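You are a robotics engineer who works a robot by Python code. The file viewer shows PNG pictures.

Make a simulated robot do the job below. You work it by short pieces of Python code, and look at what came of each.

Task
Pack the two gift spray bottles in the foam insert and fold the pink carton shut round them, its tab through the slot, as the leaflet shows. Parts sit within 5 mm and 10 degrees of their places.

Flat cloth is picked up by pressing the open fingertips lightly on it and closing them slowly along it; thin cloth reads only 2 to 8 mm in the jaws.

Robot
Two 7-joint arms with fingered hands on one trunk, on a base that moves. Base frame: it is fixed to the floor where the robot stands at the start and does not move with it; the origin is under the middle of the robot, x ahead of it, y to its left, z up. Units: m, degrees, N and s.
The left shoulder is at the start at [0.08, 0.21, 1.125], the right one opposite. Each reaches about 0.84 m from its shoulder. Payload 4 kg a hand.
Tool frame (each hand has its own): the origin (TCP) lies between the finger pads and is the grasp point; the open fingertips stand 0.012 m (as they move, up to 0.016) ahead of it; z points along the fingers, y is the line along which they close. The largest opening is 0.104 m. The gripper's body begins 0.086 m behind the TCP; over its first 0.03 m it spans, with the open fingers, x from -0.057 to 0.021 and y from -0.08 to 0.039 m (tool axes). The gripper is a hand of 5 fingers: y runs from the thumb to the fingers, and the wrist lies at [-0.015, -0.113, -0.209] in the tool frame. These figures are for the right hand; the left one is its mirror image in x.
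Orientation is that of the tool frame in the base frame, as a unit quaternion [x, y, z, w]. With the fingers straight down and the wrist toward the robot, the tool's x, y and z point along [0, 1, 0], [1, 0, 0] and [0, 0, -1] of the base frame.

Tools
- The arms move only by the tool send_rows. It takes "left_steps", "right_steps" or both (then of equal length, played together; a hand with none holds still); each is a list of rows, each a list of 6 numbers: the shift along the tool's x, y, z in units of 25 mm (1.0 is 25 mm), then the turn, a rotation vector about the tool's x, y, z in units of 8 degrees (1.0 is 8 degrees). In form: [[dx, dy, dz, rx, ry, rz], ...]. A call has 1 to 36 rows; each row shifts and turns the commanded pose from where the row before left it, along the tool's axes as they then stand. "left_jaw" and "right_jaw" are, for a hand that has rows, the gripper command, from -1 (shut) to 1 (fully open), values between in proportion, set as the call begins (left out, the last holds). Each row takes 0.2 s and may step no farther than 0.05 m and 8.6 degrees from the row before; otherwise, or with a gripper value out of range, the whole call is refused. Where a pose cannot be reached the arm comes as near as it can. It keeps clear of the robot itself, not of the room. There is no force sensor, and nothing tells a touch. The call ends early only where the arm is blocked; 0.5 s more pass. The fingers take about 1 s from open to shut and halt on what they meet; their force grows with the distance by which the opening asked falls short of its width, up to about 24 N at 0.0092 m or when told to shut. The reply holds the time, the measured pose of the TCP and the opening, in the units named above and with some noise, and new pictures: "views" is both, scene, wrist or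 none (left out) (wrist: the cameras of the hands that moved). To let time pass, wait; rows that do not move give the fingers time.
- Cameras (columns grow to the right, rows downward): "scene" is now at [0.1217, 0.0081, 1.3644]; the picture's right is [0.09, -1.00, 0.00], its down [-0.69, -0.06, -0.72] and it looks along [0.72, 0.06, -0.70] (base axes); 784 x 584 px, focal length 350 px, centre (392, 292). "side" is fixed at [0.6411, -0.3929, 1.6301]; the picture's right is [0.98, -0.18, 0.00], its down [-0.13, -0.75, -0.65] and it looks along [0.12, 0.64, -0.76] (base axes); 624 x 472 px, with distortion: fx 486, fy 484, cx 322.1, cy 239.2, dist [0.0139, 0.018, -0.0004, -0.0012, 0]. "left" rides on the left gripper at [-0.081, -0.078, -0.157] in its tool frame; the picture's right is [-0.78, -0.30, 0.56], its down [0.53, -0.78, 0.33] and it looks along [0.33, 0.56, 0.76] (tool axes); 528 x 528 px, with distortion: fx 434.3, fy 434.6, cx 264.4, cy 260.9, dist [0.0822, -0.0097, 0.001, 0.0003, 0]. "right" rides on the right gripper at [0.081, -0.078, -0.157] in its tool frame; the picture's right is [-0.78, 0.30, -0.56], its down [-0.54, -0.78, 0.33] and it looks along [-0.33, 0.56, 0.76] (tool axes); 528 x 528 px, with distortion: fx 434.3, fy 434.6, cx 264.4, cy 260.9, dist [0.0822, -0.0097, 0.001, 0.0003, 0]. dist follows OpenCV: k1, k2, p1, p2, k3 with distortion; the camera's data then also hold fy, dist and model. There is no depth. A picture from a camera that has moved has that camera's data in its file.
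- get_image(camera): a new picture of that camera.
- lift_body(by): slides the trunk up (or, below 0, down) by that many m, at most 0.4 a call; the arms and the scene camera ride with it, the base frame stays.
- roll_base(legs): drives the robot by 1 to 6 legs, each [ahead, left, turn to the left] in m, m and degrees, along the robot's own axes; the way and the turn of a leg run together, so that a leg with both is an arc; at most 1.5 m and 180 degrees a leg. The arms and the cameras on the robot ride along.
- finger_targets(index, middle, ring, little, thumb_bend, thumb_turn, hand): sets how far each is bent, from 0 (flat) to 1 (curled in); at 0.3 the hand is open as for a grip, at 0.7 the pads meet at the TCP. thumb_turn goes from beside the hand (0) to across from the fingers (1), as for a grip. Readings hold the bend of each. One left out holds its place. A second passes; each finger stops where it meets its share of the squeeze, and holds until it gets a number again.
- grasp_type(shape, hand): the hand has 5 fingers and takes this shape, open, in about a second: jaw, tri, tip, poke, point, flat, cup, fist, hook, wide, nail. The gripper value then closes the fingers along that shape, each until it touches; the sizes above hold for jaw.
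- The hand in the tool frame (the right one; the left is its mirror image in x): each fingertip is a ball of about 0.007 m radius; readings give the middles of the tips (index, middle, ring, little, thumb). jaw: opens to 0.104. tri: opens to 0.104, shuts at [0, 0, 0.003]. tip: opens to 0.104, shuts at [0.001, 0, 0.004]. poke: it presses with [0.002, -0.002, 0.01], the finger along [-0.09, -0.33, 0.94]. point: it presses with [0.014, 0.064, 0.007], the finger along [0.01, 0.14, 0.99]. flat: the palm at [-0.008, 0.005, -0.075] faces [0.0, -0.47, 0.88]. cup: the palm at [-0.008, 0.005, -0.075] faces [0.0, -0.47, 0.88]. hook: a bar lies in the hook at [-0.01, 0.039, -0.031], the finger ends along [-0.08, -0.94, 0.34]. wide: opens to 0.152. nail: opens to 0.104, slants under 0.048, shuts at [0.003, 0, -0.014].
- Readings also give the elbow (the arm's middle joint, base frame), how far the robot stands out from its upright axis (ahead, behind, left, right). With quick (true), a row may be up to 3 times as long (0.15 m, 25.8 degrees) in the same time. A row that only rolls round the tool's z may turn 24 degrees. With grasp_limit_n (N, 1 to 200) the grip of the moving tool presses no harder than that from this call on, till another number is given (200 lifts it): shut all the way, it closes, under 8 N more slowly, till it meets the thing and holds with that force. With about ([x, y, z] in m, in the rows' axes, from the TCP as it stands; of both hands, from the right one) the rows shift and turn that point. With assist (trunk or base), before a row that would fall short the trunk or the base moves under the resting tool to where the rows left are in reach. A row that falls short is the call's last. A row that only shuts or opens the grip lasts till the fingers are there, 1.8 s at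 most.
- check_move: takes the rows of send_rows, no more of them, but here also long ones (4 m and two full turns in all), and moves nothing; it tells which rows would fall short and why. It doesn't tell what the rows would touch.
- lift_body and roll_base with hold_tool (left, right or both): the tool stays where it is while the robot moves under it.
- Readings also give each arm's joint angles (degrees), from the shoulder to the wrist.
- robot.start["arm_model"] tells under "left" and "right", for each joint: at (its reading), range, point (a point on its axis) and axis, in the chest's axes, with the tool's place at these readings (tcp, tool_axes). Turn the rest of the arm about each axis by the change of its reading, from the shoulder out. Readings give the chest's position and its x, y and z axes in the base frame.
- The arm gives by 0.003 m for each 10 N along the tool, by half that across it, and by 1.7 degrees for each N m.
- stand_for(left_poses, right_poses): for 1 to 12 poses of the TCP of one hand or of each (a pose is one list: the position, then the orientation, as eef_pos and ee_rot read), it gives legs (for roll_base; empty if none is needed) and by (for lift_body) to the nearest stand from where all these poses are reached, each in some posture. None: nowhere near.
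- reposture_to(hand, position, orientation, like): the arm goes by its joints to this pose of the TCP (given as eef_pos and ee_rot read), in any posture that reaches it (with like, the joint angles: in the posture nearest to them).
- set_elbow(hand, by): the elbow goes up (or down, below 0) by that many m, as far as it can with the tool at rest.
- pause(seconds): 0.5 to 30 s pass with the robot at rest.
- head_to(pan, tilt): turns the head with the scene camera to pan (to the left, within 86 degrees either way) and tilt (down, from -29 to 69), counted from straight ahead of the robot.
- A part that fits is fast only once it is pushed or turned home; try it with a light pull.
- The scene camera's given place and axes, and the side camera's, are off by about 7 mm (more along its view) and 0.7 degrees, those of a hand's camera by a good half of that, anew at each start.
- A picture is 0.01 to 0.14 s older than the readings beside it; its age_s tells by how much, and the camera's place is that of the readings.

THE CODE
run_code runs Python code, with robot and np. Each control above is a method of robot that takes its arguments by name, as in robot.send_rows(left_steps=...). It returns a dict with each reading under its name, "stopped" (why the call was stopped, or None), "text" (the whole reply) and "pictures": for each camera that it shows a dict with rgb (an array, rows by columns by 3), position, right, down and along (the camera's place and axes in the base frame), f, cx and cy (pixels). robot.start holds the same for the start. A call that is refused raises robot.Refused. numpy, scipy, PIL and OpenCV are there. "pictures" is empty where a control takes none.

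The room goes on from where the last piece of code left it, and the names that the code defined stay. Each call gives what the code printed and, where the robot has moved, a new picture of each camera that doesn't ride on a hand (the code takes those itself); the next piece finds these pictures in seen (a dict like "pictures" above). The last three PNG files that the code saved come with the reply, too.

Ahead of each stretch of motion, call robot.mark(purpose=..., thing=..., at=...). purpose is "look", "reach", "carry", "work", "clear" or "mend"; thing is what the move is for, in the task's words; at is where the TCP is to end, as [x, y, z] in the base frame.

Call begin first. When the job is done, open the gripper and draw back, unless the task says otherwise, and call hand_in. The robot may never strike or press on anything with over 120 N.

Request:
begin()

```text
The code runs in /workdir/runs/start0.
t: 0.0
left_eef_pos: [0.4787, 0.2939, 0.9836]
left_ee_rot: [0.707, 0.707, -0.001, 0.0]
left_finger_gap: 0.1035
left_shape: jaw
left_bend: [0.3, 0.3, 0.3, 0.3, 0.3, 0.97]
left_fingertips: [[-0.0054, 0.0582, 0.0025], [0.011, 0.0588, 0.0038], [0.0288, 0.0598, 0.0005], [0.0427, 0.0572, -0.0186], [0.0001, -0.0586, 0.0022]]
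left_joint angles: [41.1, 51.4, -26.3, 111.1, 34.1, -115.3, 9.7]
left_elbow: [0.2447, 0.3653, 0.9226]
right_eef_pos: [0.5715, -0.1626, 1.0656]
right_ee_rot: [0.707, 0.707, -0.001, -0.001]
right_finger_gap: 0.1038
right_shape: jaw
right_bend: [0.3, 0.3, 0.3, 0.3, 0.3, 0.97]
right_fingertips: [[0.0058, 0.0587, 0.0029], [-0.0105, 0.0584, 0.0035], [-0.0286, 0.0586, -0.0001], [-0.0429, 0.0571, -0.0193], [-0.0003, -0.0588, 0.0017]]
right_joint angles: [13.8, 72.0, -25.3, 87.9, 24.7, -115.5, 22.1]
right_elbow: [0.35, -0.2847, 1.0175]
trunk travel left (down, up): [-0.5, 0.34]
robot x, y, heading: [0.0029, 0.0033, -0.1]
stands out: [0.647, 0.27, 0.43, 0.35]
chest position: [0.0035, 0.002, 1.1242]
chest axes: [[1.0, 0.0, -0.0029], [0.0, 1.0, -0.0004], [0.0029, 0.0004, 1.0]]
head pan, tilt: [4.9, 43.9]
at 0 s; pictures: scene, side
```

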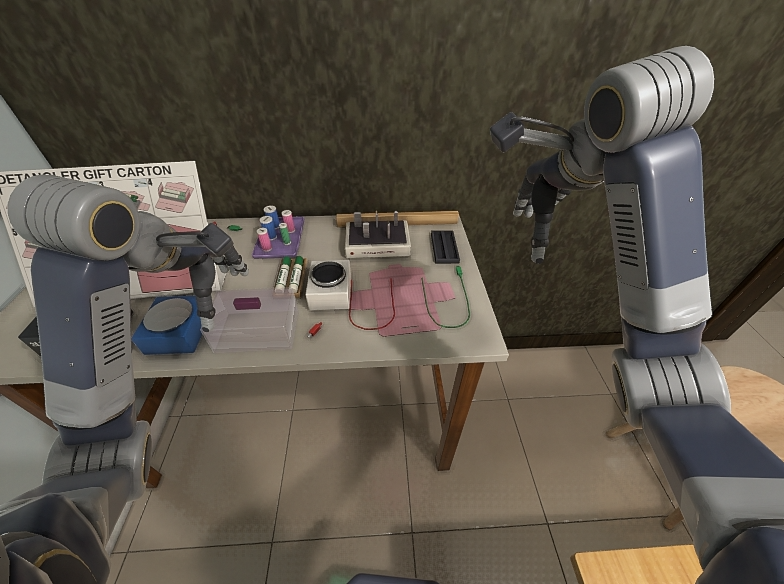

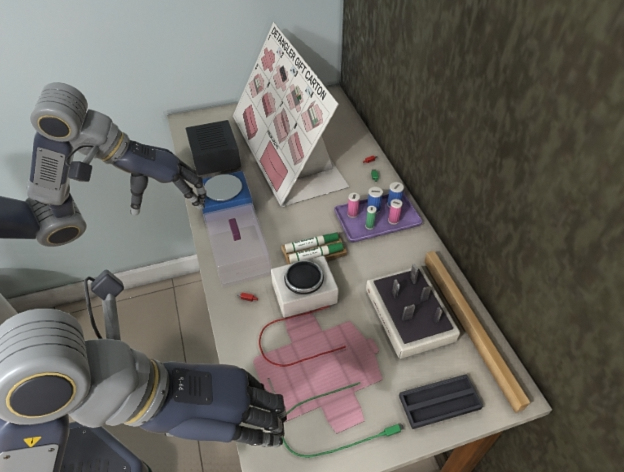

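```python
import numpy as np, cv2
from PIL import Image
print(robot.start.keys())
for k,v in robot.start['pictures'].items():
    print(k,{a:(b if a!='rgb' else b.shape) for a,b in v.items()})
def crop(p,box,s,name):
    im=Image.fromarray(p['rgb'] if isinstance(p,dict) else p).crop(box)
    im=im.resize((int(im.width*s),int(im.height*s)),Image.LANCZOS); im.save(name)
P=robot.start['pictures']
crop(P['scene'],(240,190,520,370),4,'a.png')
crop(P['side'],(220,10,360,210),6,'b.png')
crop(P['side'],(220,220,560,472),3.5,'c.png')
print(robot.start['arm_model'])
print(robot.start['text'])
```

```text
dict_keys(['stopped', 'text', 't', 'left_eef_pos', 'left_ee_rot', 'left_finger_gap', 'left_shape', 'left_bend', 'left_fingertips', 'left_joint angles', 'left_elbow', 'right_eef_pos', 'right_ee_rot', 'right_finger_gap', 'right_shape', 'right_bend', 'right_fingertips', 'right_joint angles', 'right_elbow', 'trunk travel left (down, up)', 'robot x, y, heading', 'stands out', 'chest position', 'chest axes', 'head pan, tilt', 'pictures', 'arm_model'])
scene {'position': array([0.1217, 0.0081, 1.3644]), 'right': array([ 8.550e-02, -9.963e-01,  2.000e-04]), 'down': array([-0.6932, -0.0596, -0.7183]), 'along': array([ 0.7156,  0.0613, -0.6958]), 'f': 350.0, 'cx': 392.0, 'cy': 292.0, 'age_s': 0.045, 'rgb': (584, 784, 3)}
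right {'position': array([ 0.493 , -0.0831,  1.221 ]), 'right': array([ 0.2968, -0.7758,  0.5567]), 'down': array([-0.7767, -0.5353, -0.3319]), 'along': array([ 0.5556, -0.3339, -0.7615]), 'f': 434.3, 'cx': 264.4, 'cy': 260.9, 'fy': 434.6, 'dist': array([ 0.0822, -0.0097,  0.001 ,  0.0003,  0.    ]), 'model': 'radial', 'age_s': 0.047, 'rgb': (528, 528, 3)}
left {'position': array([0.4012, 0.2135, 1.1399]), 'right': array([-0.2969, -0.7758, -0.5569]), 'down': array([-0.777 ,  0.5352, -0.3313]), 'along': array([ 0.5551,  0.3343, -0.7616]), 'f': 434.3, 'cx': 264.4, 'cy': 260.9, 'fy': 434.6, 'dist': array([ 0.0822, -0.0097,  0.001 ,  0.0003,  0.    ]), 'model': 'radial', 'age_s': 0.055, 'rgb': (528, 528, 3)}
side {'position': array([ 0.6411, -0.3929,  1.6301]), 'right': array([ 0.9842, -0.1769,  0.    ]), 'down': array([-0.1342, -0.7467, -0.6515]), 'along': array([ 0.1153,  0.6412, -0.7586]), 'f': 486.0, 'cx': 322.1, 'cy': 239.2, 'fy': 484.0, 'dist': array([ 0.0139,  0.018 , -0.0004, -0.0012,  0.    ]), 'model': 'radial', 'age_s': 0.073, 'rgb': (472, 624, 3)}
{'left': {'at': [41.15, 51.43, -26.28, 111.06, 34.07, -115.28, 9.72], 'range': [[-107.0, 107.0], [-66.0, 124.0], [-147.0, 147.0], [2.0, 147.0], [-164.0, 164.0], [-115.0, 115.0], [-172.0, 172.0]], 'point': [[0.0765, 0.2095, 0.0704], [0.0767, 0.2095, 0.0004], [0.1299, 0.2559, -0.0555], [0.2397, 0.3633, -0.2001], [0.2668, 0.3387, -0.1091], [0.3587, 0.3075, 0.0703], [0.4011, 0.3075, 0.0146]], 'axis': [[-0.0029, -0.0004, 1.0], [0.658, -0.753, 0.0016], [-0.5905, -0.5147, 0.6216], [0.3832, -0.8567, -0.3454], [-0.4506, 0.153, -0.8795], [-0.1343, -0.9856, -0.1027], [-0.6056, -0.0004, 0.7958]], 'slides': [False, False, False, False, False, False, False], 'tcp': [0.4732, 0.2926, -0.1384], 'tool_axes': [[-0.0001, 1.0, 0.0004], [1.0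, 0.0001, 0.0047], [0.0047, 0.0004, -1.0]]}, 'right': {'at': [13.76, 71.96, -25.25, 87.91, 24.65, -115.51, 22.11], 'range': [[-107.0, 107.0], [-66.0, 124.0], [-147.0, 147.0], [2.0, 147.0], [-164.0, 164.0], [-115.0, 115.0], [-172.0, 172.0]], 'point': [[0.0765, -0.2105, 0.0702], [0.0767, -0.2105, 0.0002], [0.1599, -0.2308, -0.0274], [0.3466, -0.2852, -0.1091], [0.3673, -0.2479, -0.0208], [0.4498, -0.1787, 0.1525], [0.4921, -0.1787, 0.0968]], 'axis': [[0.0029, 0.0004, -1.0], [-0.2378, -0.9713, -0.0011], [0.9245, -0.226, -0.3071], [-0.0879, -0.9101, 0.405], [0.4044, 0.339, 0.8494], [0.2998, -0.9266, 0.227], [0.6056, 0.001, -0.7958]], 'slides': [False, False, False, False, False, False, False], 'tcp': [0.5642, -0.1635, -0.0562], 'tool_axes': [[-0.0003, 1.0, 0.001], [1.0, 0.0003, 0.0048], [0.0048, 0.001, -1.0]]}}
t: 0.0
left_eef_pos: [0.4787, 0.2939, 0.9836]
left_ee_rot: [0.707, 0.707, -0.001, 0.0]
left_finger_gap: 0.1035
left_shape: jaw
left_bend: [0.3, 0.3, 0.3, 0.3, 0.3, 0.97]
left_fingertips: [[-0.0054, 0.0582, 0.0025], [0.011, 0.0588, 0.0038], [0.0288, 0.0598, 0.0005], [0.0427, 0.0572, -0.0186], [0.0001, -0.0586, 0.0022]]
left_joint angles: [41.1, 51.4, -26.3, 111.1, 34.1, -115.3, 9.7]
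left_elbow: [0.2447, 0.3653, 0.9226]
right_eef_pos: [0.5715, -0.1626, 1.0656]
right_ee_rot: [0.707, 0.707, -0.001, -0.001]
right_finger_gap: 0.1038
right_shape: jaw
right_bend: [0.3, 0.3, 0.3, 0.3, 0.3, 0.97]
right_fingertips: [[0.0058, 0.0587, 0.0029], [-0.0105, 0.0584, 0.0035], [-0.0286, 0.0586, -0.0001], [-0.0429, 0.0571, -0.0193], [-0.0003, -0.0588, 0.0017]]
right_joint angles: [13.8, 72.0, -25.3, 87.9, 24.7, -115.5, 22.1]
right_elbow: [0.35, -0.2847, 1.0175]
trunk travel left (down, up): [-0.5, 0.34]
robot x, y, heading: [0.0029, 0.0033, -0.1]
stands out: [0.647, 0.27, 0.43, 0.35]
chest position: [0.0035, 0.002, 1.1242]
chest axes: [[1.0, 0.0, -0.0029], [0.0, 1.0, -0.0004], [0.0029, 0.0004, 1.0]]
head pan, tilt: [4.9, 43.9]
at 0 s; pictures: a.png, b.png, c.png
```

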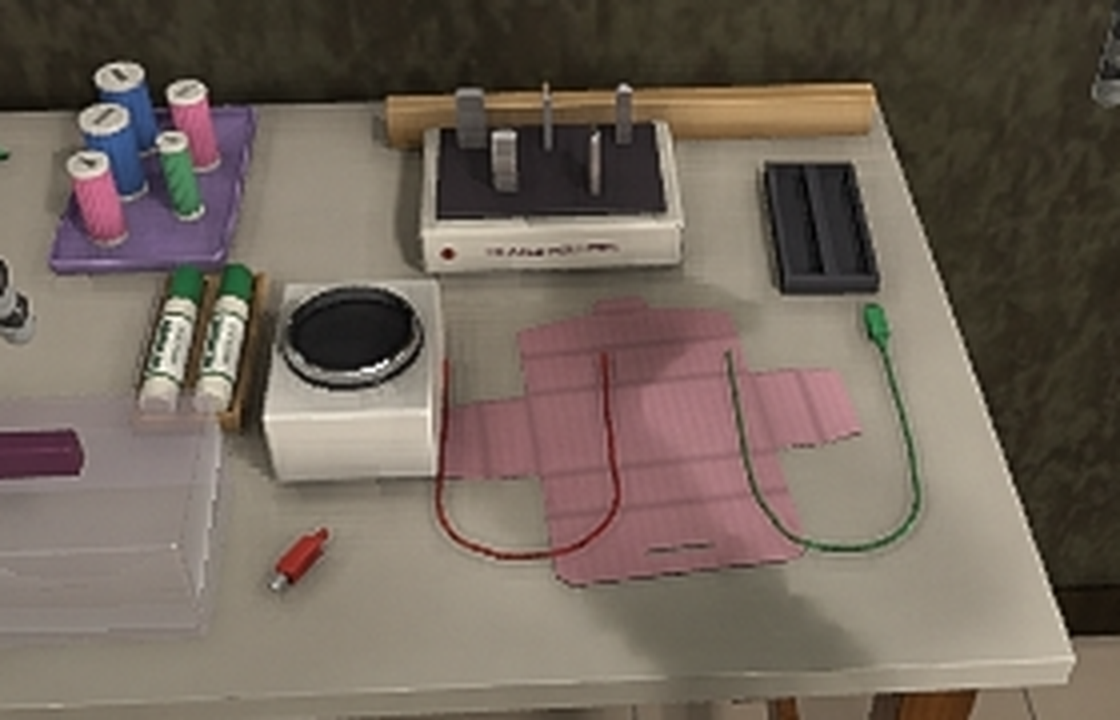

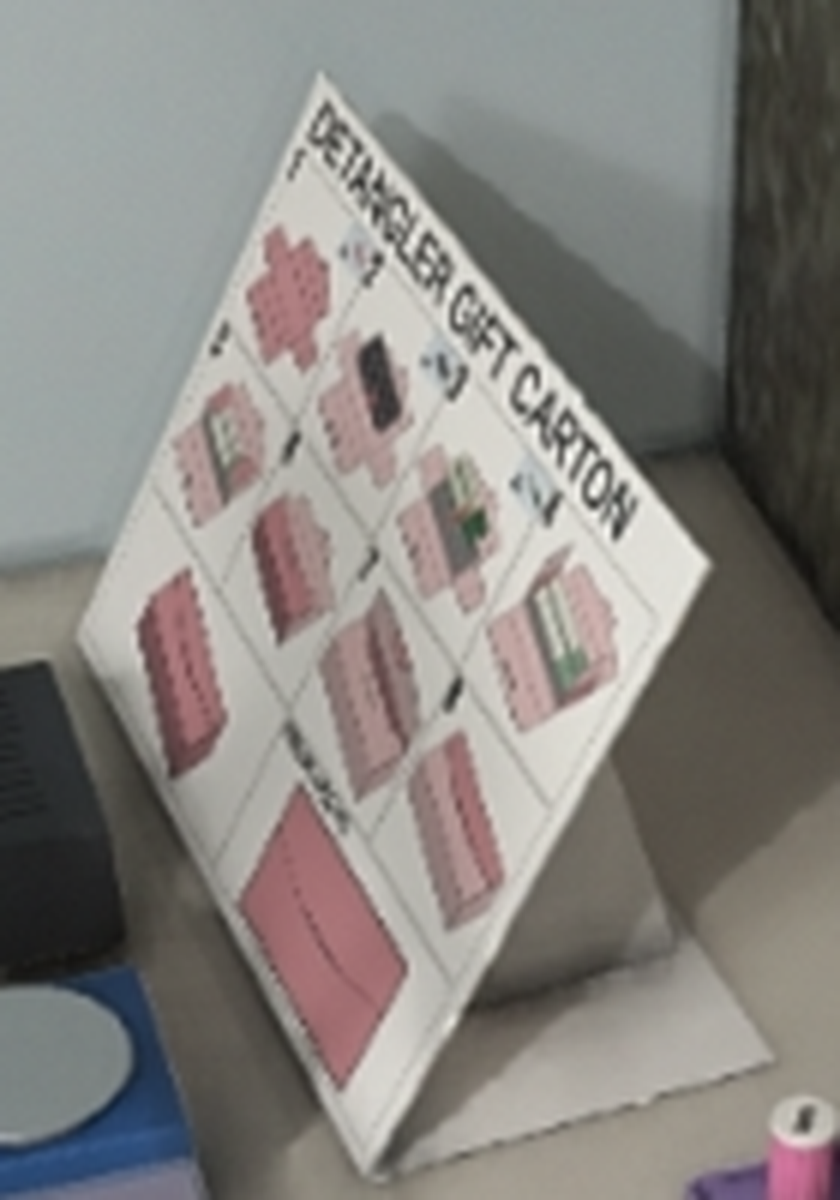

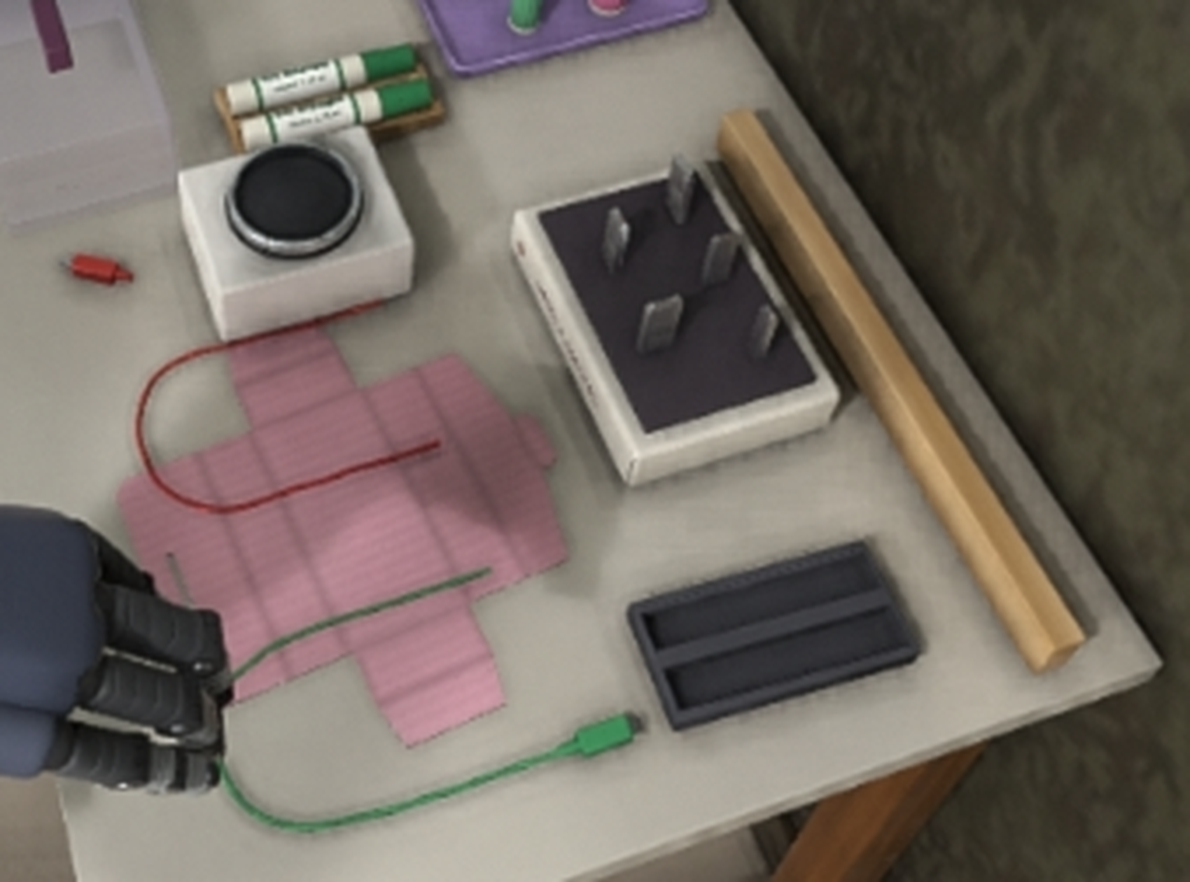

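```python
crop(P['left'],(0,0,528,528),2,'a.png')
crop(P['right'],(0,0,528,528),2,'b.png')
crop(P['scene'],(0,140,260,380),4,'c.png')
```

```text
at 0 s; pictures: a.png, b.png, c.png
```

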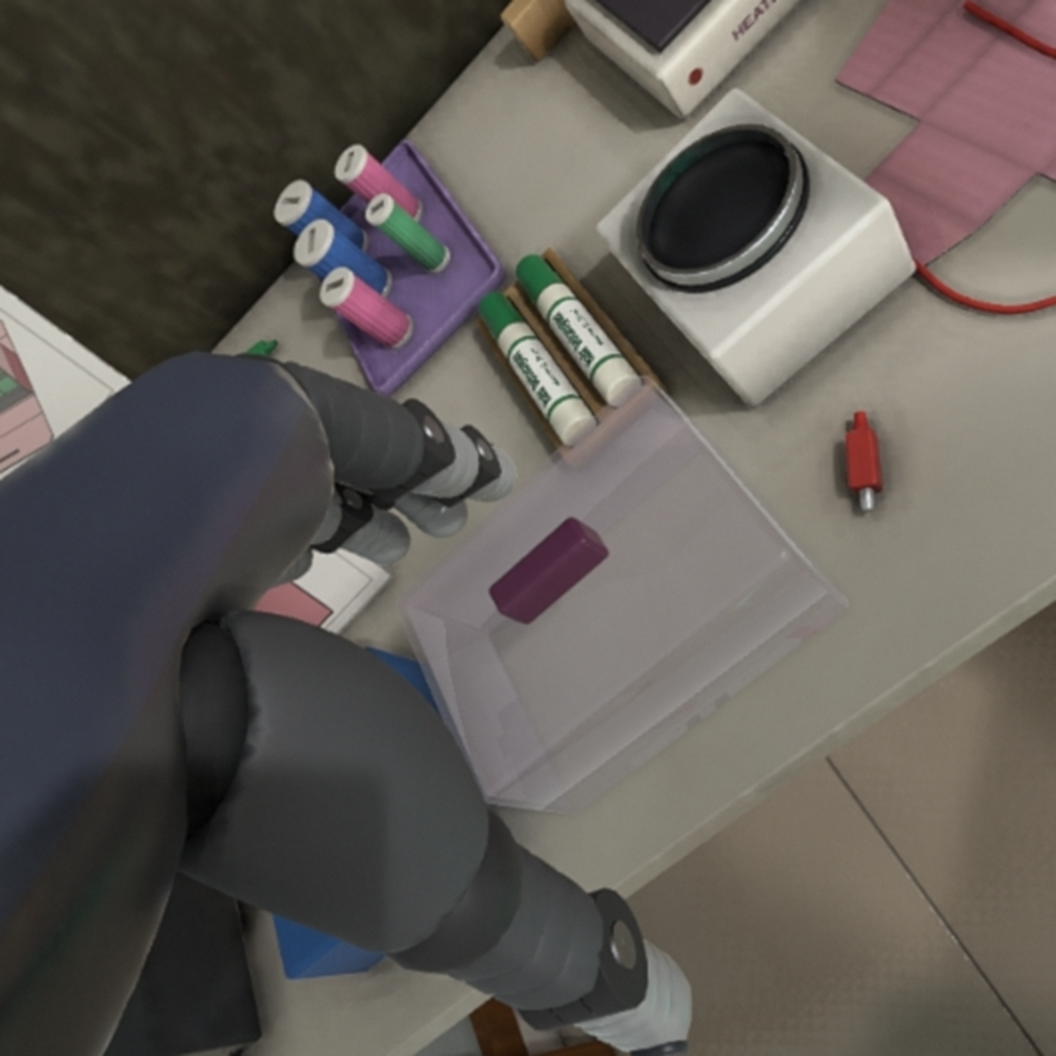

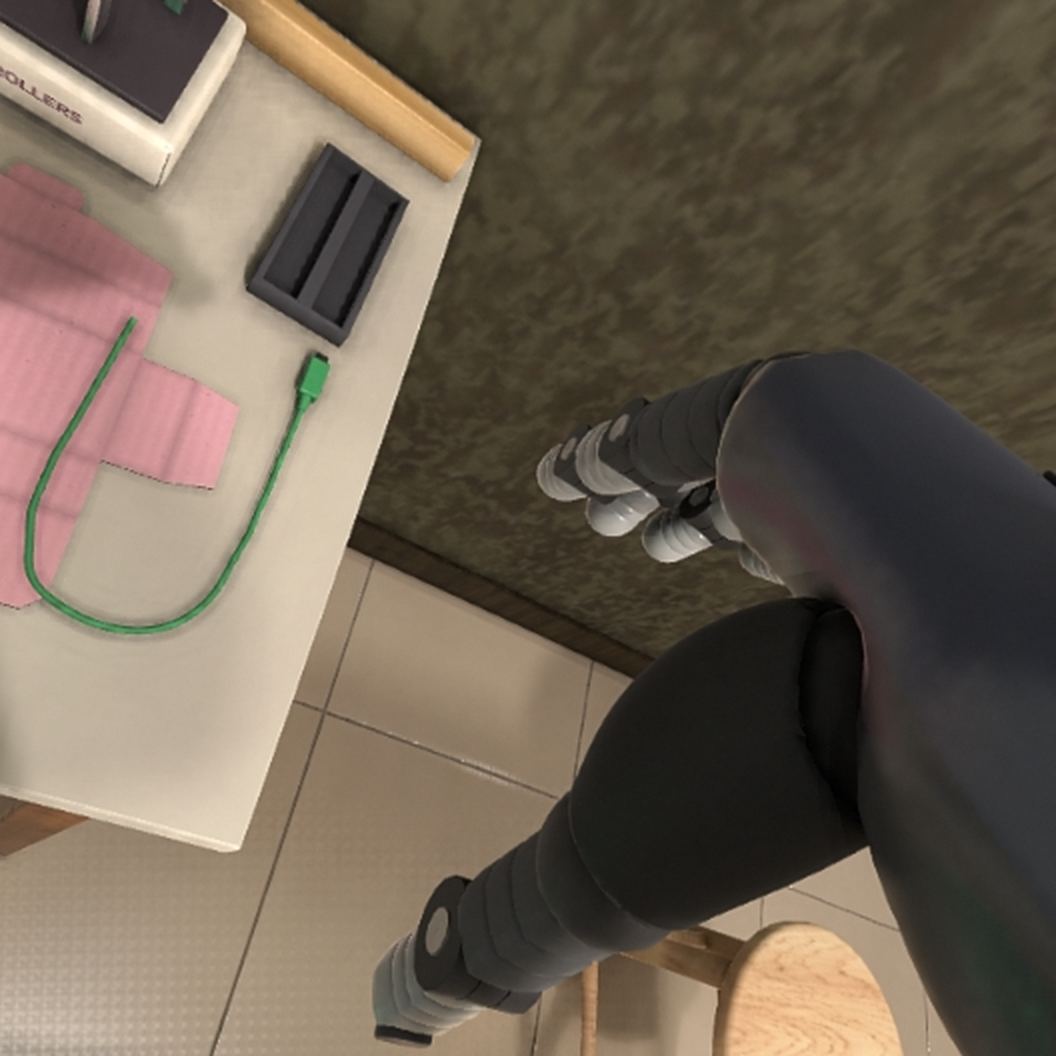

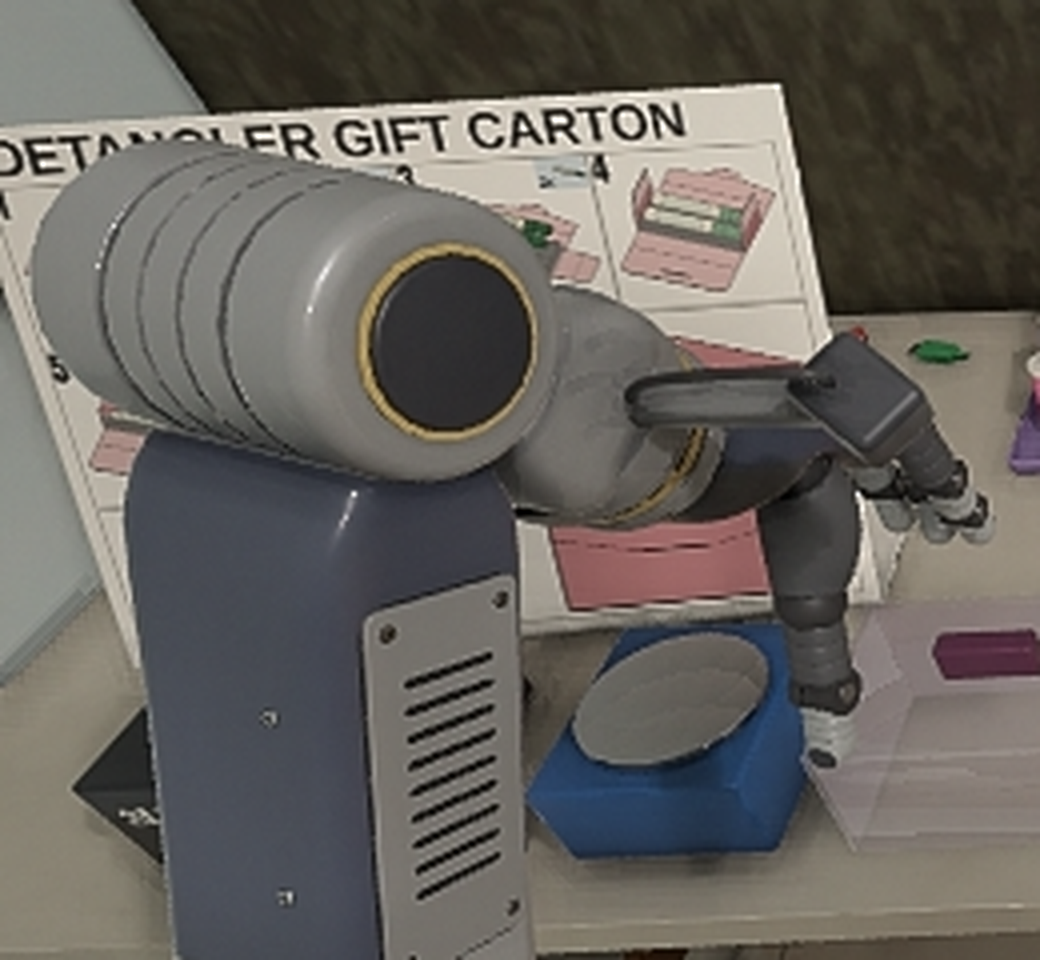

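```python
from scipy.spatial.transform import Rotation as R
from scipy.optimize import least_squares
from PIL import ImageDraw
def K(p): return np.array([[p['f'],0,p['cx']],[0,p.get('fy',p['f']),p['cy']],[0,0,1.]])
def Dd(p): return np.array(p.get('dist',np.zeros(5)),float)
def Rc(p):
    M=np.array([p['right'],p['down'],p['along']],float)
    u,s,vt=np.linalg.svd(M); return u@vt
def ray(p,uv):
    n=cv2.undistortPoints(np.array([[uv]],float),K(p),Dd(p))[0,0]
    d=Rc(p).T@np.array([n[0],n[1],1]); return np.array(p['position'],float),d/np.linalg.norm(d)
def proj(p,X):
    X=np.atleast_2d(np.array(X,float)); c=(X-p['position'])@Rc(p).T
    return cv2.projectPoints(c,np.zeros(3),np.zeros(3),K(p),Dd(p))[0][:,0]
def onz(p,uv,z):
    o,d=ray(p,uv); return o+d*(z-o[2])/d[2]
def tri(*obs):
    A=np.zeros((3,3));b=np.zeros(3);rs=[ray(p,uv) for p,uv in obs]
    for o,d in rs:
        M=np.eye(3)-np.outer(d,d);A+=M;b+=M@o
    X=np.linalg.solve(A,b)
    return X,[np.round(np.linalg.norm(np.cross(X-o,d)),4) for o,d in rs]
def gcrop(p,box,s,name,step=10,pts=None):
    im=Image.fromarray(p['rgb']).crop(box)
    im=im.resize((int(im.width*s),int(im.height*s)),Image.BICUBIC); d=ImageDraw.Draw(im)
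    if step:
      for x in range(-(-box[0]//step)*step,box[2],step):
        X=(x+.5-box[0])*s; d.line([(X,0),(X,8)],fill=(255,255,0)); d.text((X+2,8),str(x),fill=(255,255,0))
      for y in range(-(-box[1]//step)*step,box[3],step):
        Y=(y+.5-box[1])*s; d.line([(0,Y),(8,Y)],fill=(255,255,0)); d.text((10,Y-5),str(y),fill=(255,255,0))
    if pts is not None:
        for u,v in pts:
            X=(u+.5-box[0])*s;Y=(v+.5-box[1])*s; d.ellipse([X-3,Y-3,X+3,Y+3],outline=(0,255,255))
    im.save(name)
np.set_printoptions(precision=4,suppress=True,linewidth=150)
sc,sd,lf,rt=P['scene'],P['side'],P['left'],P['right']
def S(x,y): return (240+x/4-.5,190+y/4-.5)
def Dp(x,y): return (220+x/3.5-.5,220+y/3.5-.5)
def H(x,y): return (x/2-.5,y/2-.5)
print('table far right',tri((sc,S(873,88)),(sd,Dp(1160,660)),(rt,H(480,140))))
print('table near right',tri((sc,S(1075,657)),(rt,H(238,846))))
print('green end',tri((sc,S(728,352)),(sd,Dp(490,572)),(rt,H(134,320))))
print('green plug tip',tri((sc,S(871,303)),(sd,Dp(640,722)),(rt,H(320,356))))
print('red end',tri((sc,S(604,353)),(sd,Dp(440,443)),(lf,H(966,5))))
print('flap right far',tri((sc,S(838,370)),(sd,Dp(506,705)),(rt,H(238,405))))
print('flap right near',tri((sc,S(860,433)),(sd,Dp(409,745)),(rt,H(212,488))))
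print('lid far right',tri((sc,S(737,312)),(sd,Dp(567,557)),(rt,H(172,274))))
print('lid far left',tri((sc,S(517,330)),(sd,Dp(455,353)),(lf,H(836,79))))
print('foam near left top',tri((sc,S(781,279)),(sd,Dp(628,606)),(rt,H(248,277))))
print('foam far right top',tri((sc,S(853,162)),(sd,Dp(920,648)),(rt,H(409,201))))
```

```text
table far right (array([ 1.1093, -0.1234,  0.7682]), [np.float64(0.0098), np.float64(0.0079), np.float64(0.0029)])
table near right (array([ 0.5661, -0.1946,  0.7767]), [np.float64(0.0024), np.float64(0.0024)])
green end (array([ 0.7816, -0.0177,  0.7724]), [np.float64(0.0096), np.float64(0.0093), np.float64(0.0003)])
green plug tip (array([ 0.8368, -0.1085,  0.7723]), [np.float64(0.0091), np.float64(0.0085), np.float64(0.0022)])
red end (array([0.772 , 0.0616, 0.7742]), [np.float64(0.0083), np.float64(0.0105), np.float64(0.0023)])
flap right far (array([ 0.7745, -0.0862,  0.7689]), [np.float64(0.0091), np.float64(0.0099), np.float64(0.0011)])
flap right near (array([ 0.722 , -0.098 ,  0.7674]), [np.float64(0.0088), np.float64(0.0084), np.float64(0.0004)])
lid far right (array([ 0.8223, -0.019 ,  0.7727]), [np.float64(0.0063), np.float64(0.0069), np.float64(0.0017)])
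lid far left (array([0.7929, 0.1194, 0.7708]), [np.float64(0.0085), np.float64(0.0105), np.float64(0.002)])
foam near left top (array([ 0.8469, -0.0505,  0.7798]), [np.float64(0.0103), np.float64(0.0103), np.float64(0.0011)])
foam far right top (array([ 0.9851, -0.1016,  0.7822]), [np.float64(0.0091), np.float64(0.0075), np.float64(0.0019)])
at 0 s; pictures: none, as the robot has not moved
```

```python
def ortho(p,x0,x1,y0,y1,z,res=0.0005,name=None,grid=0.05):
    xs=np.arange(x1,x0,-res); ys=np.arange(y1,y0,-res)
    X,Y=np.meshgrid(xs,ys,indexing='ij')
    pts=np.stack([X.ravel(),Y.ravel(),np.full(X.size,z)],1)
    c=(pts-p['position'])@Rc(p).T
    x=c[:,0]/c[:,2];y=c[:,1]/c[:,2];k=Dd(p);r2=x*x+y*y
    f=1+k[0]*r2+k[1]*r2*r2+k[4]*r2**3
    xd=x*f+2*k[2]*x*y+k[3]*(r2+2*x*x); yd=y*f+k[2]*(r2+2*y*y)+2*k[3]*x*y
    u=p['f']*xd+p['cx'];v=p.get('fy',p['f'])*yd+p['cy']
    bad=(c[:,2]<0.01)|(r2>2.5);u[bad]=-10
    im=cv2.remap(p['rgb'],u.reshape(X.shape).astype('f4'),v.reshape(X.shape).astype('f4'),cv2.INTER_CUBIC)
    im=Image.fromarray(im)
    if grid:
        d=ImageDraw.Draw(im)
        for x in np.arange(np.ceil(x0/grid)*grid,x1,grid):
            r=(x1-x)/res; d.text((2,r-5),'%.2f'%x,fill=(255,255,0))
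            for y in np.arange(np.ceil(y0/grid)*grid,y1,grid):
                cc=(y1-y)/res; d.line([(cc-3,r),(cc+3,r)],fill=(0,255,255)); d.line([(cc,r-3),(cc,r+3)],fill=(0,255,255))
        for y in np.arange(np.ceil(y0/grid)*grid,y1,grid):
            d.text(((y1-y)/res-10,2),'%.2f'%y,fill=(255,255,0))
    if name: im.save(name)
    return im
ortho(sc,0.5,1.15,-0.25,0.5,0.77,0.0007,'a.png')
ortho(sd,0.5,1.15,-0.25,0.5,0.77,0.0007,'b.png')
src=np.float32([[220+320/6,10+72/6],[220+711/6,10+568/6],[220+368/6,10+1180/6],[220+77/6,10+640/6]])-.5
M=cv2.getPerspectiveTransform(src,np.float32([[0,0],[1100,0],[1100,850],[0,850]]))
Image.fromarray(cv2.warpPerspective(sd['rgb'],M,(1100,850),flags=cv2.INTER_LANCZOS4)).save('c.png')
```

```text
at 0 s; pictures: a.png, b.png, c.png
```

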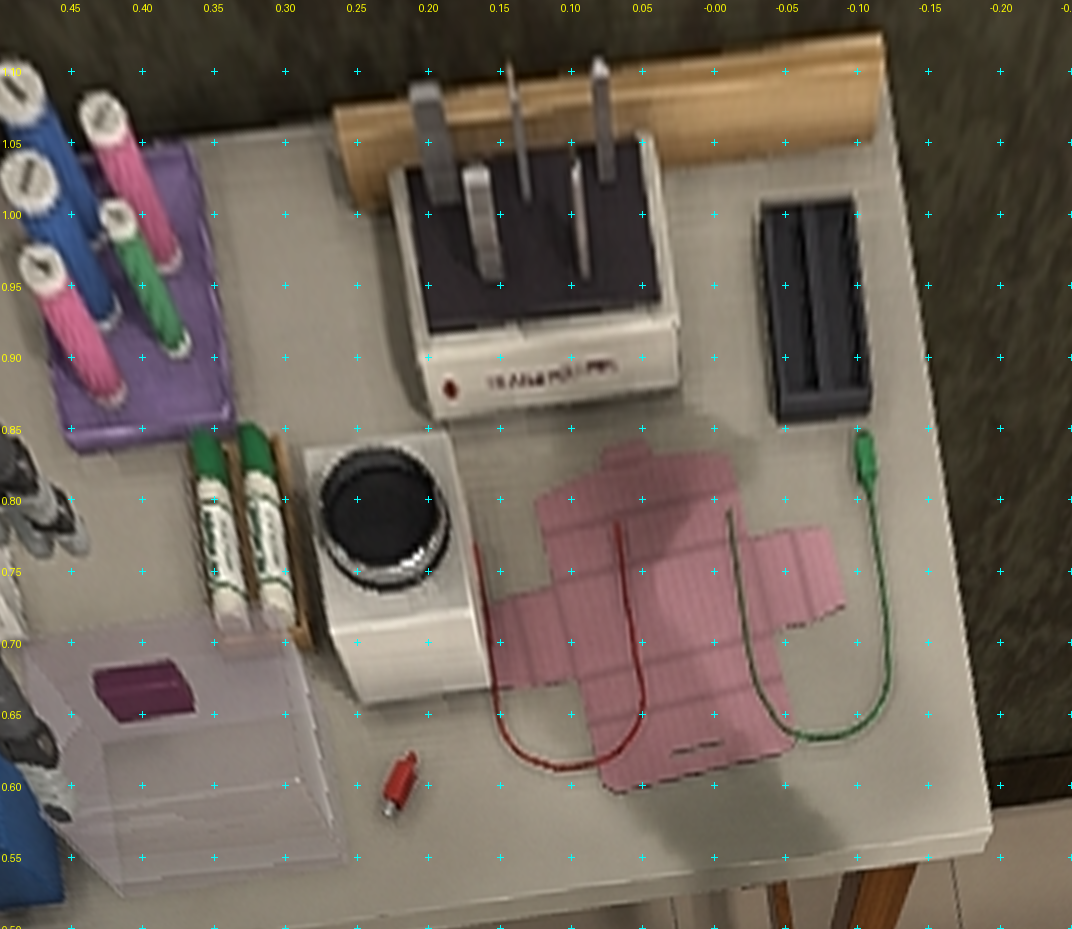

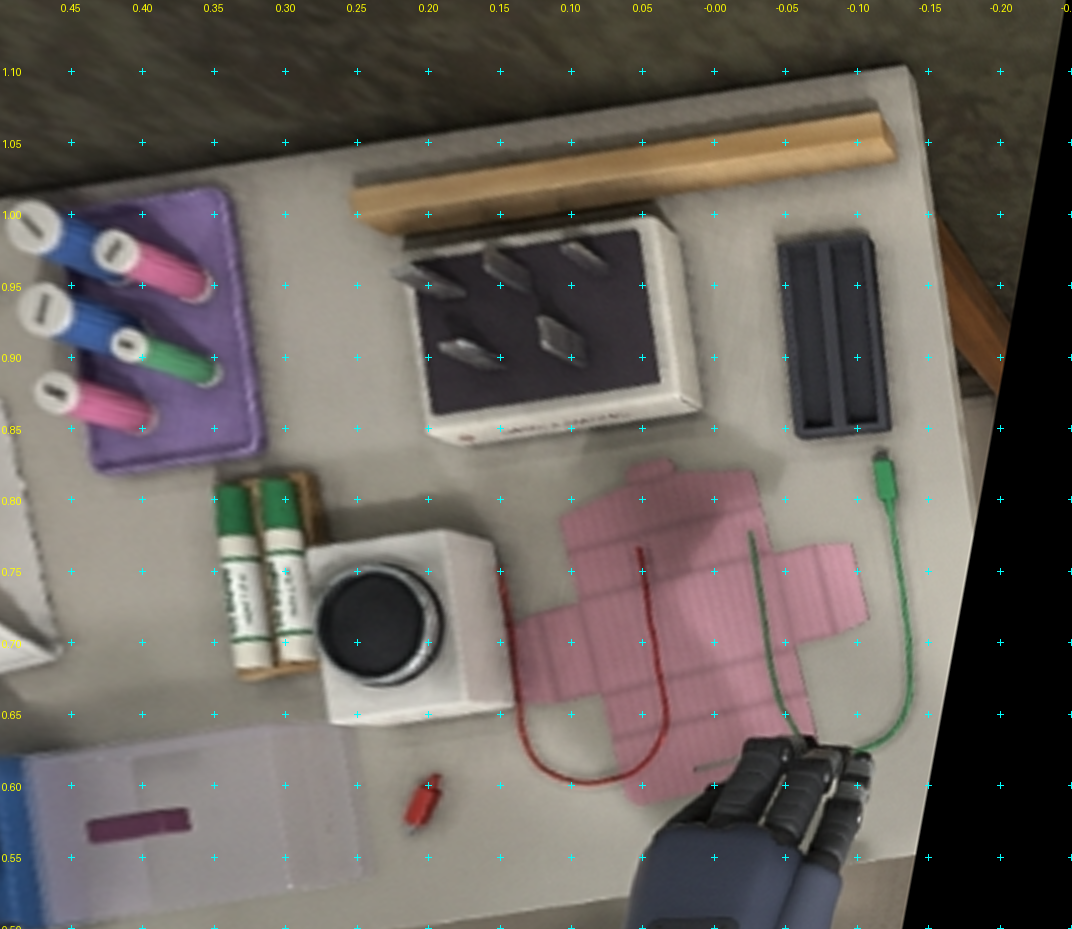

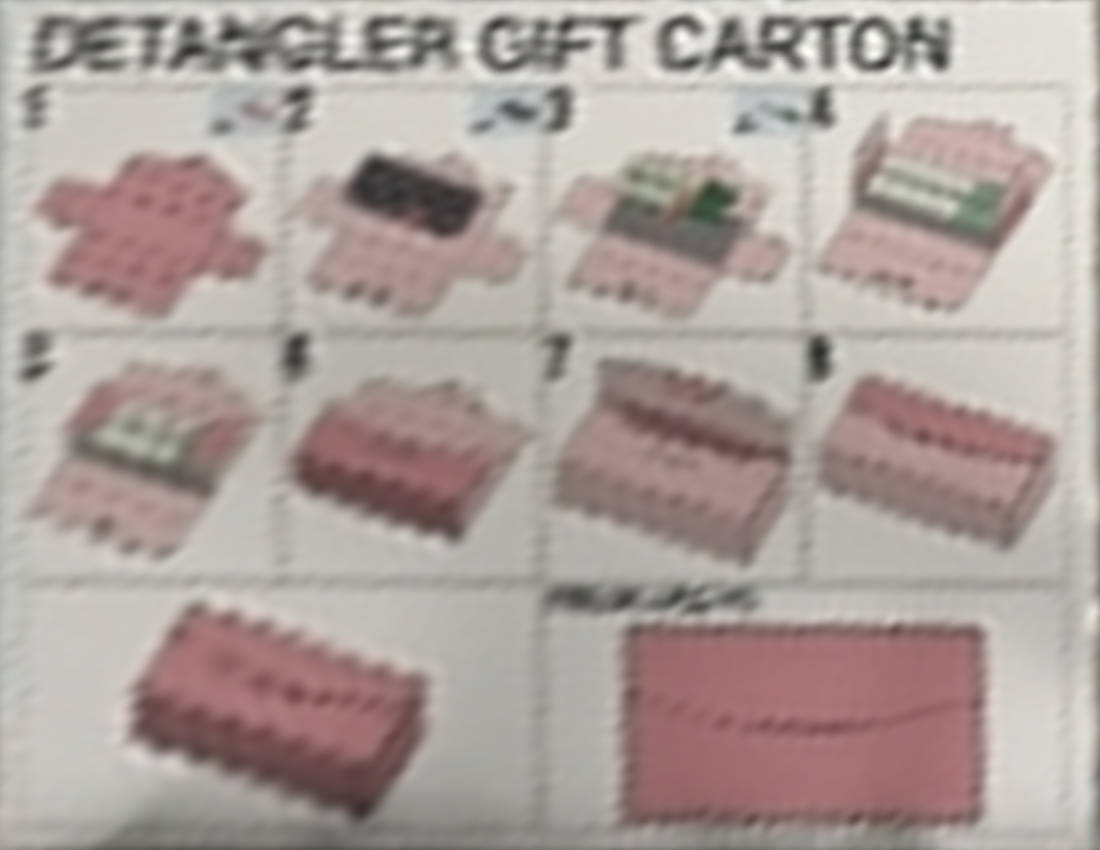

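```python
tr,_=tri((sc,(781/4-.5,140+84/4-.5)),(sd,src[1]));print(tr,_)
br,_=tri((lf,H(389,575)),(sd,src[2]));print(br,_)
bl=onz(sd,src[3],br[2]); print(bl, onz(sd,src[2],0.772))
tl=bl+tr-br; print(tl,proj(sd,tl),src[0])
print('white box top',tri((sc,S(436,281)),(sd,Dp(413,240)),(lf,H(735,90))), tri((sc,S(433,410)),(sd,Dp(222,290)),(lf,H(888,203))), tri((sc,S(435,474)),(sd,Dp(225,340)),(lf,H(915,268))))
print('roller base',tri((sc,S(681,218)),(sd,Dp(632,455)),(rt,H(165,152))))
AM=robot.start['arm_model']
def fk(hand,q,chest=None,full=False):
    m=AM[hand]; T=np.eye(4); Ts=[]
    for i in range(7):
        a=np.array(m['axis'][i]);a=a/np.linalg.norm(a);p=np.array(m['point'][i])
        Ri=R.from_rotvec(a*np.radians(q[i]-m['at'][i])).as_matrix()
        Ti=np.eye(4);Ti[:3,:3]=Ri;Ti[:3,3]=p-Ri@p
        Ts.append(T@np.r_[p,1]); T=T@Ti
    T0=np.eye(4);T0[:3,:3]=R.from_matrix(np.array(m['tool_axes']).T).as_matrix();T0[:3,3]=m['tcp']
    T=T@T0
    if chest is not None:
        T=chest@T; Ts=[chest@t for t in Ts]
    return (T,np.array(Ts)[:,:3]) if full else T
def chestT(r):
    C=np.eye(4);C[:3,:3]=np.array(r['chest axes']).T;C[:3,3]=r['chest position'];return C
st=robot.start
for h in('left','right'):
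    T,J=fk(h,st[h+'_joint angles'],chestT(st),True);print(T,J)
    print(np.linalg.norm(np.diff(J,axis=0),axis=1))
```

```text
[0.8356 0.4996 1.0297] [np.float64(0.0085), np.float64(0.0085)]
[0.6924 0.4676 0.7709] [np.float64(0.0072), np.float64(0.0072)]
[0.5948 0.8568 0.7709] [0.6903 0.4568 0.772 ]
[0.738  0.8888 1.0297] [[272.1878  20.7682]] [272.8333  21.5   ]
white box top (array([0.7753, 0.1658, 0.8231]), [np.float64(0.0069), np.float64(0.0091), np.float64(0.0023)]) (array([0.6622, 0.1489, 0.8236]), [np.float64(0.0063), np.float64(0.0077), np.float64(0.0021)]) (array([0.6613, 0.1493, 0.7736]), [np.float64(0.0079), np.float64(0.0097), np.float64(0.002)])
roller base (array([0.8637, 0.0174, 0.8101]), [np.float64(0.0117), np.float64(0.0093), np.float64(0.0039)])
[[ 0.0019  1.      0.0014  0.4762]
 [ 1.     -0.0019  0.0001  0.2939]
 [ 0.0001  0.0014 -1.      0.9841]
 [ 0.      0.      0.      1.    ]] [[0.0802 0.2115 1.1943]
 [0.0802 0.2115 1.1243]
 [0.1333 0.2578 1.0682]
 [0.2427 0.365  0.9231]
 [0.27   0.3404 1.0141]
 [0.3624 0.3091 1.1932]
 [0.4046 0.309  1.1374]]
[0.07   0.09   0.211  0.0981 0.204  0.07  ]
[[-0.0007  1.      0.0021  0.5676]
 [ 1.      0.0007 -0.0001 -0.1616]
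 [-0.0001  0.0021 -1.      1.0666]
 [ 0.      0.      0.      1.    ]] [[ 0.0802 -0.2085  1.1943]
 [ 0.0802 -0.2085  1.1243]
 [ 0.1633 -0.2289  1.0965]
 [ 0.3498 -0.2835  1.0144]
 [ 0.3708 -0.2461  1.1026]
 [ 0.4537 -0.1767  1.2756]
 [ 0.4959 -0.1767  1.2198]]
[0.07   0.09   0.2109 0.0981 0.204  0.0699]
at 0 s; pictures: none, as the robot has not moved
```

```python
def mkT(p,Rm):
    T=np.eye(4);T[:3,:3]=Rm.as_matrix() if isinstance(Rm,R) else Rm;T[:3,3]=p;return T
def poseT(r,h): return mkT(r[h+'_eef_pos'],R.from_quat(r[h+'_ee_rot']))
def camT(p): return mkT(p['position'],Rc(p).T)
CAM={h:np.linalg.inv(poseT(st,h))@camT(P[h]) for h in('left','right')}
print(CAM)
def vcam(h,T):
    C=T@CAM[h]; p=dict(P[h]); p.update(position=C[:3,3],right=C[:3,0],down=C[:3,1],along=C[:3,2]); return p
LIM={h:np.array(AM[h]['range']) for h in AM}
def perr(T,Tt): return np.r_[T[:3,3]-Tt[:3,3],0.2*R.from_matrix(Tt[:3,:3].T@T[:3,:3]).as_rotvec()]
def ik(h,Tt,C,q0,w=2e-5,margin=1):
    lo,hi=LIM[h][:,0]+margin,LIM[h][:,1]-margin
    q0=np.clip(q0,lo+.01,hi-.01)
    s=least_squares(lambda q:np.r_[perr(fk(h,q,C),Tt),w*(q-q0)],q0,bounds=(lo,hi),x_scale=50,max_nfev=60)
    e=perr(fk(h,s.x,C),Tt); return s.x,np.linalg.norm(e[:3]),np.degrees(np.linalg.norm(e[3:])/0.2)
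R0=R.from_matrix(np.array([[0,1,0],[1,0,0],[0,0,-1.]]).T)
def lp(a,b): return tl+(tr-tl)*a+(bl-tl)*b
pts=np.array([lp(0,0.1),lp(1,0.1),lp(1,1),lp(0,1),lp(.5,1)])
from matplotlib.path import Path as _P
```

```text
{'left': array([[-0.7749,  0.5357,  0.3354, -0.0806],
       [-0.2961, -0.7765,  0.5562, -0.0777],
       [ 0.5584,  0.3317,  0.7604, -0.1561],
       [ 0.    ,  0.    ,  0.    ,  1.    ]]), 'right': array([[-0.7758, -0.5353, -0.3339,  0.0795],
       [ 0.2952, -0.7758,  0.5577, -0.0789],
       [-0.5576,  0.3341,  0.7599, -0.1552],
       [ 0.    ,  0.    ,  0.    ,  1.    ]])}
Traceback (most recent call last):
  File "code6", line 20, in <module>
    from matplotlib.path import Path as _P
ModuleNotFoundError: No module named 'matplotlib'
at 0 s; pictures: none, as the robot has not moved
```

```python
from scipy.optimize import minimize
mask=np.zeros((928,928),np.uint8)
poly=np.array([(0,0),(528,0),(528,528),(350,528),(350,470),(250,400),(200,310),(265,235),(210,190),(130,170),(80,180),(0,235)],np.float32)
def freeL(uv): return np.array([cv2.pointPolygonTest(poly,(float(u),float(v)),True) for u,v in uv])
pts=np.array([lp(a,b) for a in(0.03,.25,.5,.75,.97) for b in (0.15,.4,.7,.95)])
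cen=lp(.6,.55); nrm=np.cross(bl-tl,tr-tl); nrm/=np.linalg.norm(nrm); print(cen,nrm)
q0=np.array(st['left_joint angles']);C=chestT(st)
def cost(q):
    T=fk('left',q,C);p=vcam('left',T);f=freeL(proj(p,pts))
    d=p['position']-cen;D=np.linalg.norm(d)
    lim=np.maximum(0,LIM['left'][:,0]+3-q)+np.maximum(0,q-LIM['left'][:,1]+3)
    return np.sum(np.maximum(0,5-f)**2)*.02+np.sum((q-q0)**2)*.002+3000*max(0,D-.45)**2+200*(1-d@nrm/D)**1.5+np.sum(lim**2)+1e4*max(0,0.98-T[2,3])**2
best=[]
rng=np.random.default_rng(0)
for i in range(8):
    s=minimize(cost,q0+rng.normal(0,20,7),method='BFGS',options=dict(eps=1e-2,maxiter=80));best.append((s.fun,s.x))
best.sort(key=lambda a:a[0])
for f,q in best[:4]:
    T=fk('left',q,C);p=vcam('left',T);d=p['position']-cen
    print(round(f,1),q.round(0),T[:3,3],np.degrees((R.from_matrix(T[:3,:3])*R0.inv()).as_rotvec()).round(0),np.linalg.norm(d),d@nrm/np.linalg.norm(d),proj(p,[tl,tr,br,bl]).round(0).tolist())
```

```text
[0.7178 0.6377 0.8874] [-0.8439 -0.2116  0.493 ]
15.6 [ 43.  44.  31.  92.  28. -90.  59.] [0.4628 0.6024 1.0128] [-80. -32.  82.] 0.4691102920548618 0.983889872656768 [[461.0, -28.0], [581.0, 397.0], [283.0, 441.0], [171.0, 100.0]]
26.3 [  43.   49.  -13.  113.    4. -112.   43.] [0.4746 0.4373 1.0235] [-18. -18.  61.] 0.5021933974027742 0.8834553210464844 [[165.0, -48.0], [572.0, -72.0], [449.0, 290.0], [175.0, 199.0]]
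29.9 [  25.   43.    8.  116.   -9. -108.   30.] [0.4683 0.4348 1.0115] [-18. -20.  61.] 0.5032650499655912 0.8896257634509983 [[170.0, -48.0], [574.0, -73.0], [449.0, 290.0], [174.0, 199.0]]
51.4 [  -1.   80.   56.   65.  145. -111.  -14.] [0.3203 0.3322 1.3056] [ -97.  -87. -113.] 0.46772761444195066 0.9589929040869406 [[499.0, 470.0], [598.0, 45.0], [243.0, 67.0], [242.0, 399.0]]
at 0 s; pictures: none, as the robot has not moved
```

```python
from scipy.spatial.transform import Slerp
CMD={h:mkT(st[h+'_eef_pos'],R.from_quat(st[h+'_ee_rot'])) for h in('left','right')}
LAST=[st]; LOG=[]
def rotof(T): return R.from_matrix(T[:3,:3])
def interp(A,B,s):
    ra=rotof(A); w=(ra.inv()*rotof(B)).as_rotvec()
    return mkT(A[:3,3]*(1-s)+B[:3,3]*s,ra*R.from_rotvec(w*s))
def dist(A,B): return np.linalg.norm(A[:3,3]-B[:3,3]),np.degrees((rotof(A).inv()*rotof(B)).magnitude())
def seg(A,B,v=0.04,w=8.0,n=None):
    d,a=dist(A,B); n=n or max(1,int(np.ceil(max(d/v,a/w)-1e-6)))
    return [interp(A,B,(i+1)/n) for i in range(n)]
def path(A,wps):
    out=[]
    for wp in wps:
        if isinstance(wp,tuple): out+=seg(A,*wp); A=wp[0]
        else: out+=seg(A,wp); A=wp
    return out
def rows(A,poses):
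    out=[]
    for B in poses:
        D=np.linalg.inv(A)@B
        out.append([float(x) for x in np.r_[D[:3,3]/0.025,np.degrees(rotof(D).as_rotvec())/8]]); A=B
    return out
def report(r):
    LAST[0]=r
    if r.get('stopped'): print('STOPPED',r['stopped'])
    for h in('left','right'):
        T=poseT(r,h); e=T[:3,3]-CMD[h][:3,3]
        print(h,'pos',T[:3,3],'err mm',(e*1000).round(1),'deg %.1f'%dist(T,CMD[h])[1],'gap',r[h+'_finger_gap'],'q',r[h+'_joint angles'])
def play(left=None,right=None,views='none',**kw):
    n=max(len(left or []),len(right or [])); r=None
    ps={}
    for h,pp in(('left',left),('right',right)):
        if pp: ps[h]=list(pp)+[pp[-1]]*(n-len(pp))
    k=int(np.ceil(n/36)); m=int(np.ceil(n/k))
    for i in range(0,n,m):
        a={h+'_steps':rows(CMD[h],ps[h][i:i+m]) for h in ps}
        r=robot.send_rows(**a,views=views,**(kw if i==0 else {x:y for x,y in kw.items() if not x.endswith('jaw')}))
        for h in ps: CMD[h]=ps[h][i:i+m][-1]
        if r.get('stopped'):
            for h in ps: CMD[h]=poseT(r,h)
            print(r['text']); break
    report(r); LOG.append(r); return r
def check(left=None,right=None):
    n=max(len(left or []),len(right or [])); a={}
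    for h,pp in(('left',left),('right',right)):
        if pp:
            pp=list(pp)+[pp[-1]]*(n-len(pp))
            if n>36: pp=[pp[int(round(i))] for i in np.linspace(0,n-1,36)]
            a[h+'_steps']=rows(CMD[h],pp)
    r=robot.check_move(**a); print(r['text']); return r
Tl=mkT([0.47,0.45,1.03],R.from_rotvec(np.radians([-20,-24,63]))*R0)
print(proj(vcam('left',Tl),[tl,tr,br,bl]).round(0),freeL(proj(vcam('left',Tl),pts)).round(0))
pl=path(CMD['left'],[Tl]); _=check(left=pl)
```

```text
[[207. -19.]
 [604.  -4.]
 [459. 330.]
 [189. 215.]] [ 25.  90.  28. -21.  33. 100.  36.  -9.  42. 118.  62.  39.  53. 111. 127. 117. -27.  13.  51.  77.]
every row is in reach
left fingertips at the last pose, as now bent (base frame): [[0.498, 0.499, 1.04], [0.485, 0.507, 1.031], [0.471, 0.515, 1.027], [0.448, 0.52, 1.036], [0.447, 0.395, 1.02]]
at 0 s; pictures: scene, side
```

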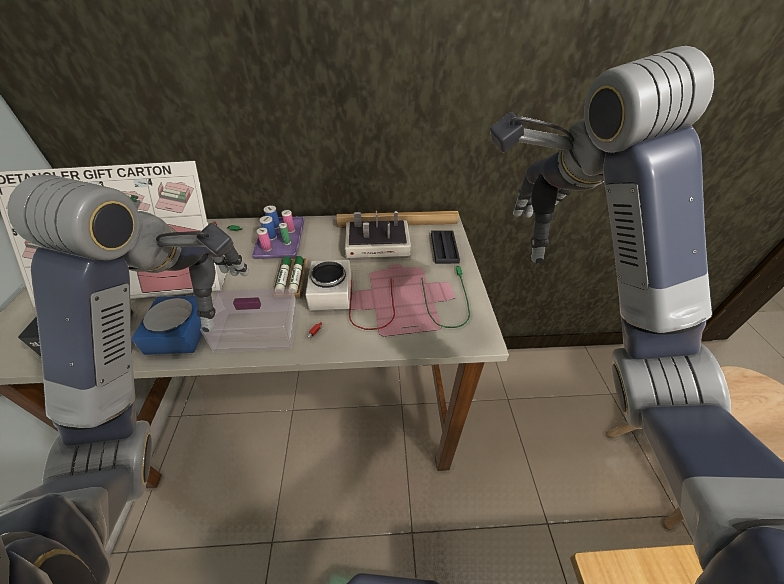

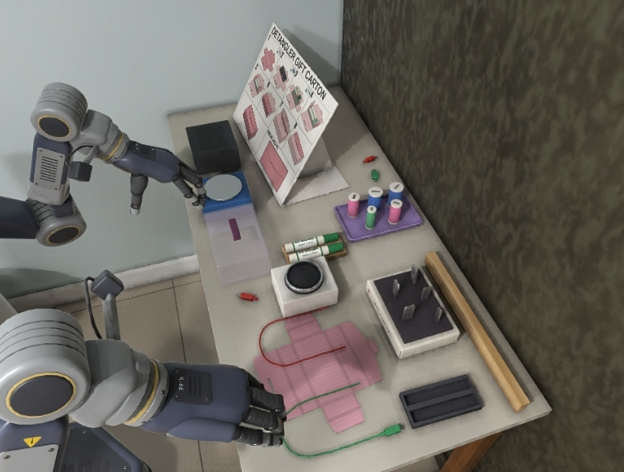

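```python
Tl=mkT([0.47,0.46,1.03],R.from_rotvec(np.radians([-20,-24,59]))*R0)
robot.mark(purpose='look',thing='leaflet',at=Tl[:3,3].tolist())
r=play(left=path(CMD['left'],[Tl]),views='wrist')
LF=r['pictures']['left']
crop(LF,(130,0,528,360),3,'a.png')
```

```text
left pos [0.4698 0.4597 1.0297] err mm [-0.2 -0.3 -0.3] deg 0.2 gap 0.1035 q [54.5, 46.6, -18.9, 115.0, 13.6, -104.0, 46.5]
right pos [ 0.5717 -0.1623  1.0656] err mm [0.2 0.3 0. ] deg 0.0 gap 0.1038 q [13.7, 72.0, -25.3, 87.7, 24.6, -115.5, 22.1]
at 2 s; pictures: scene, side, a.png
```

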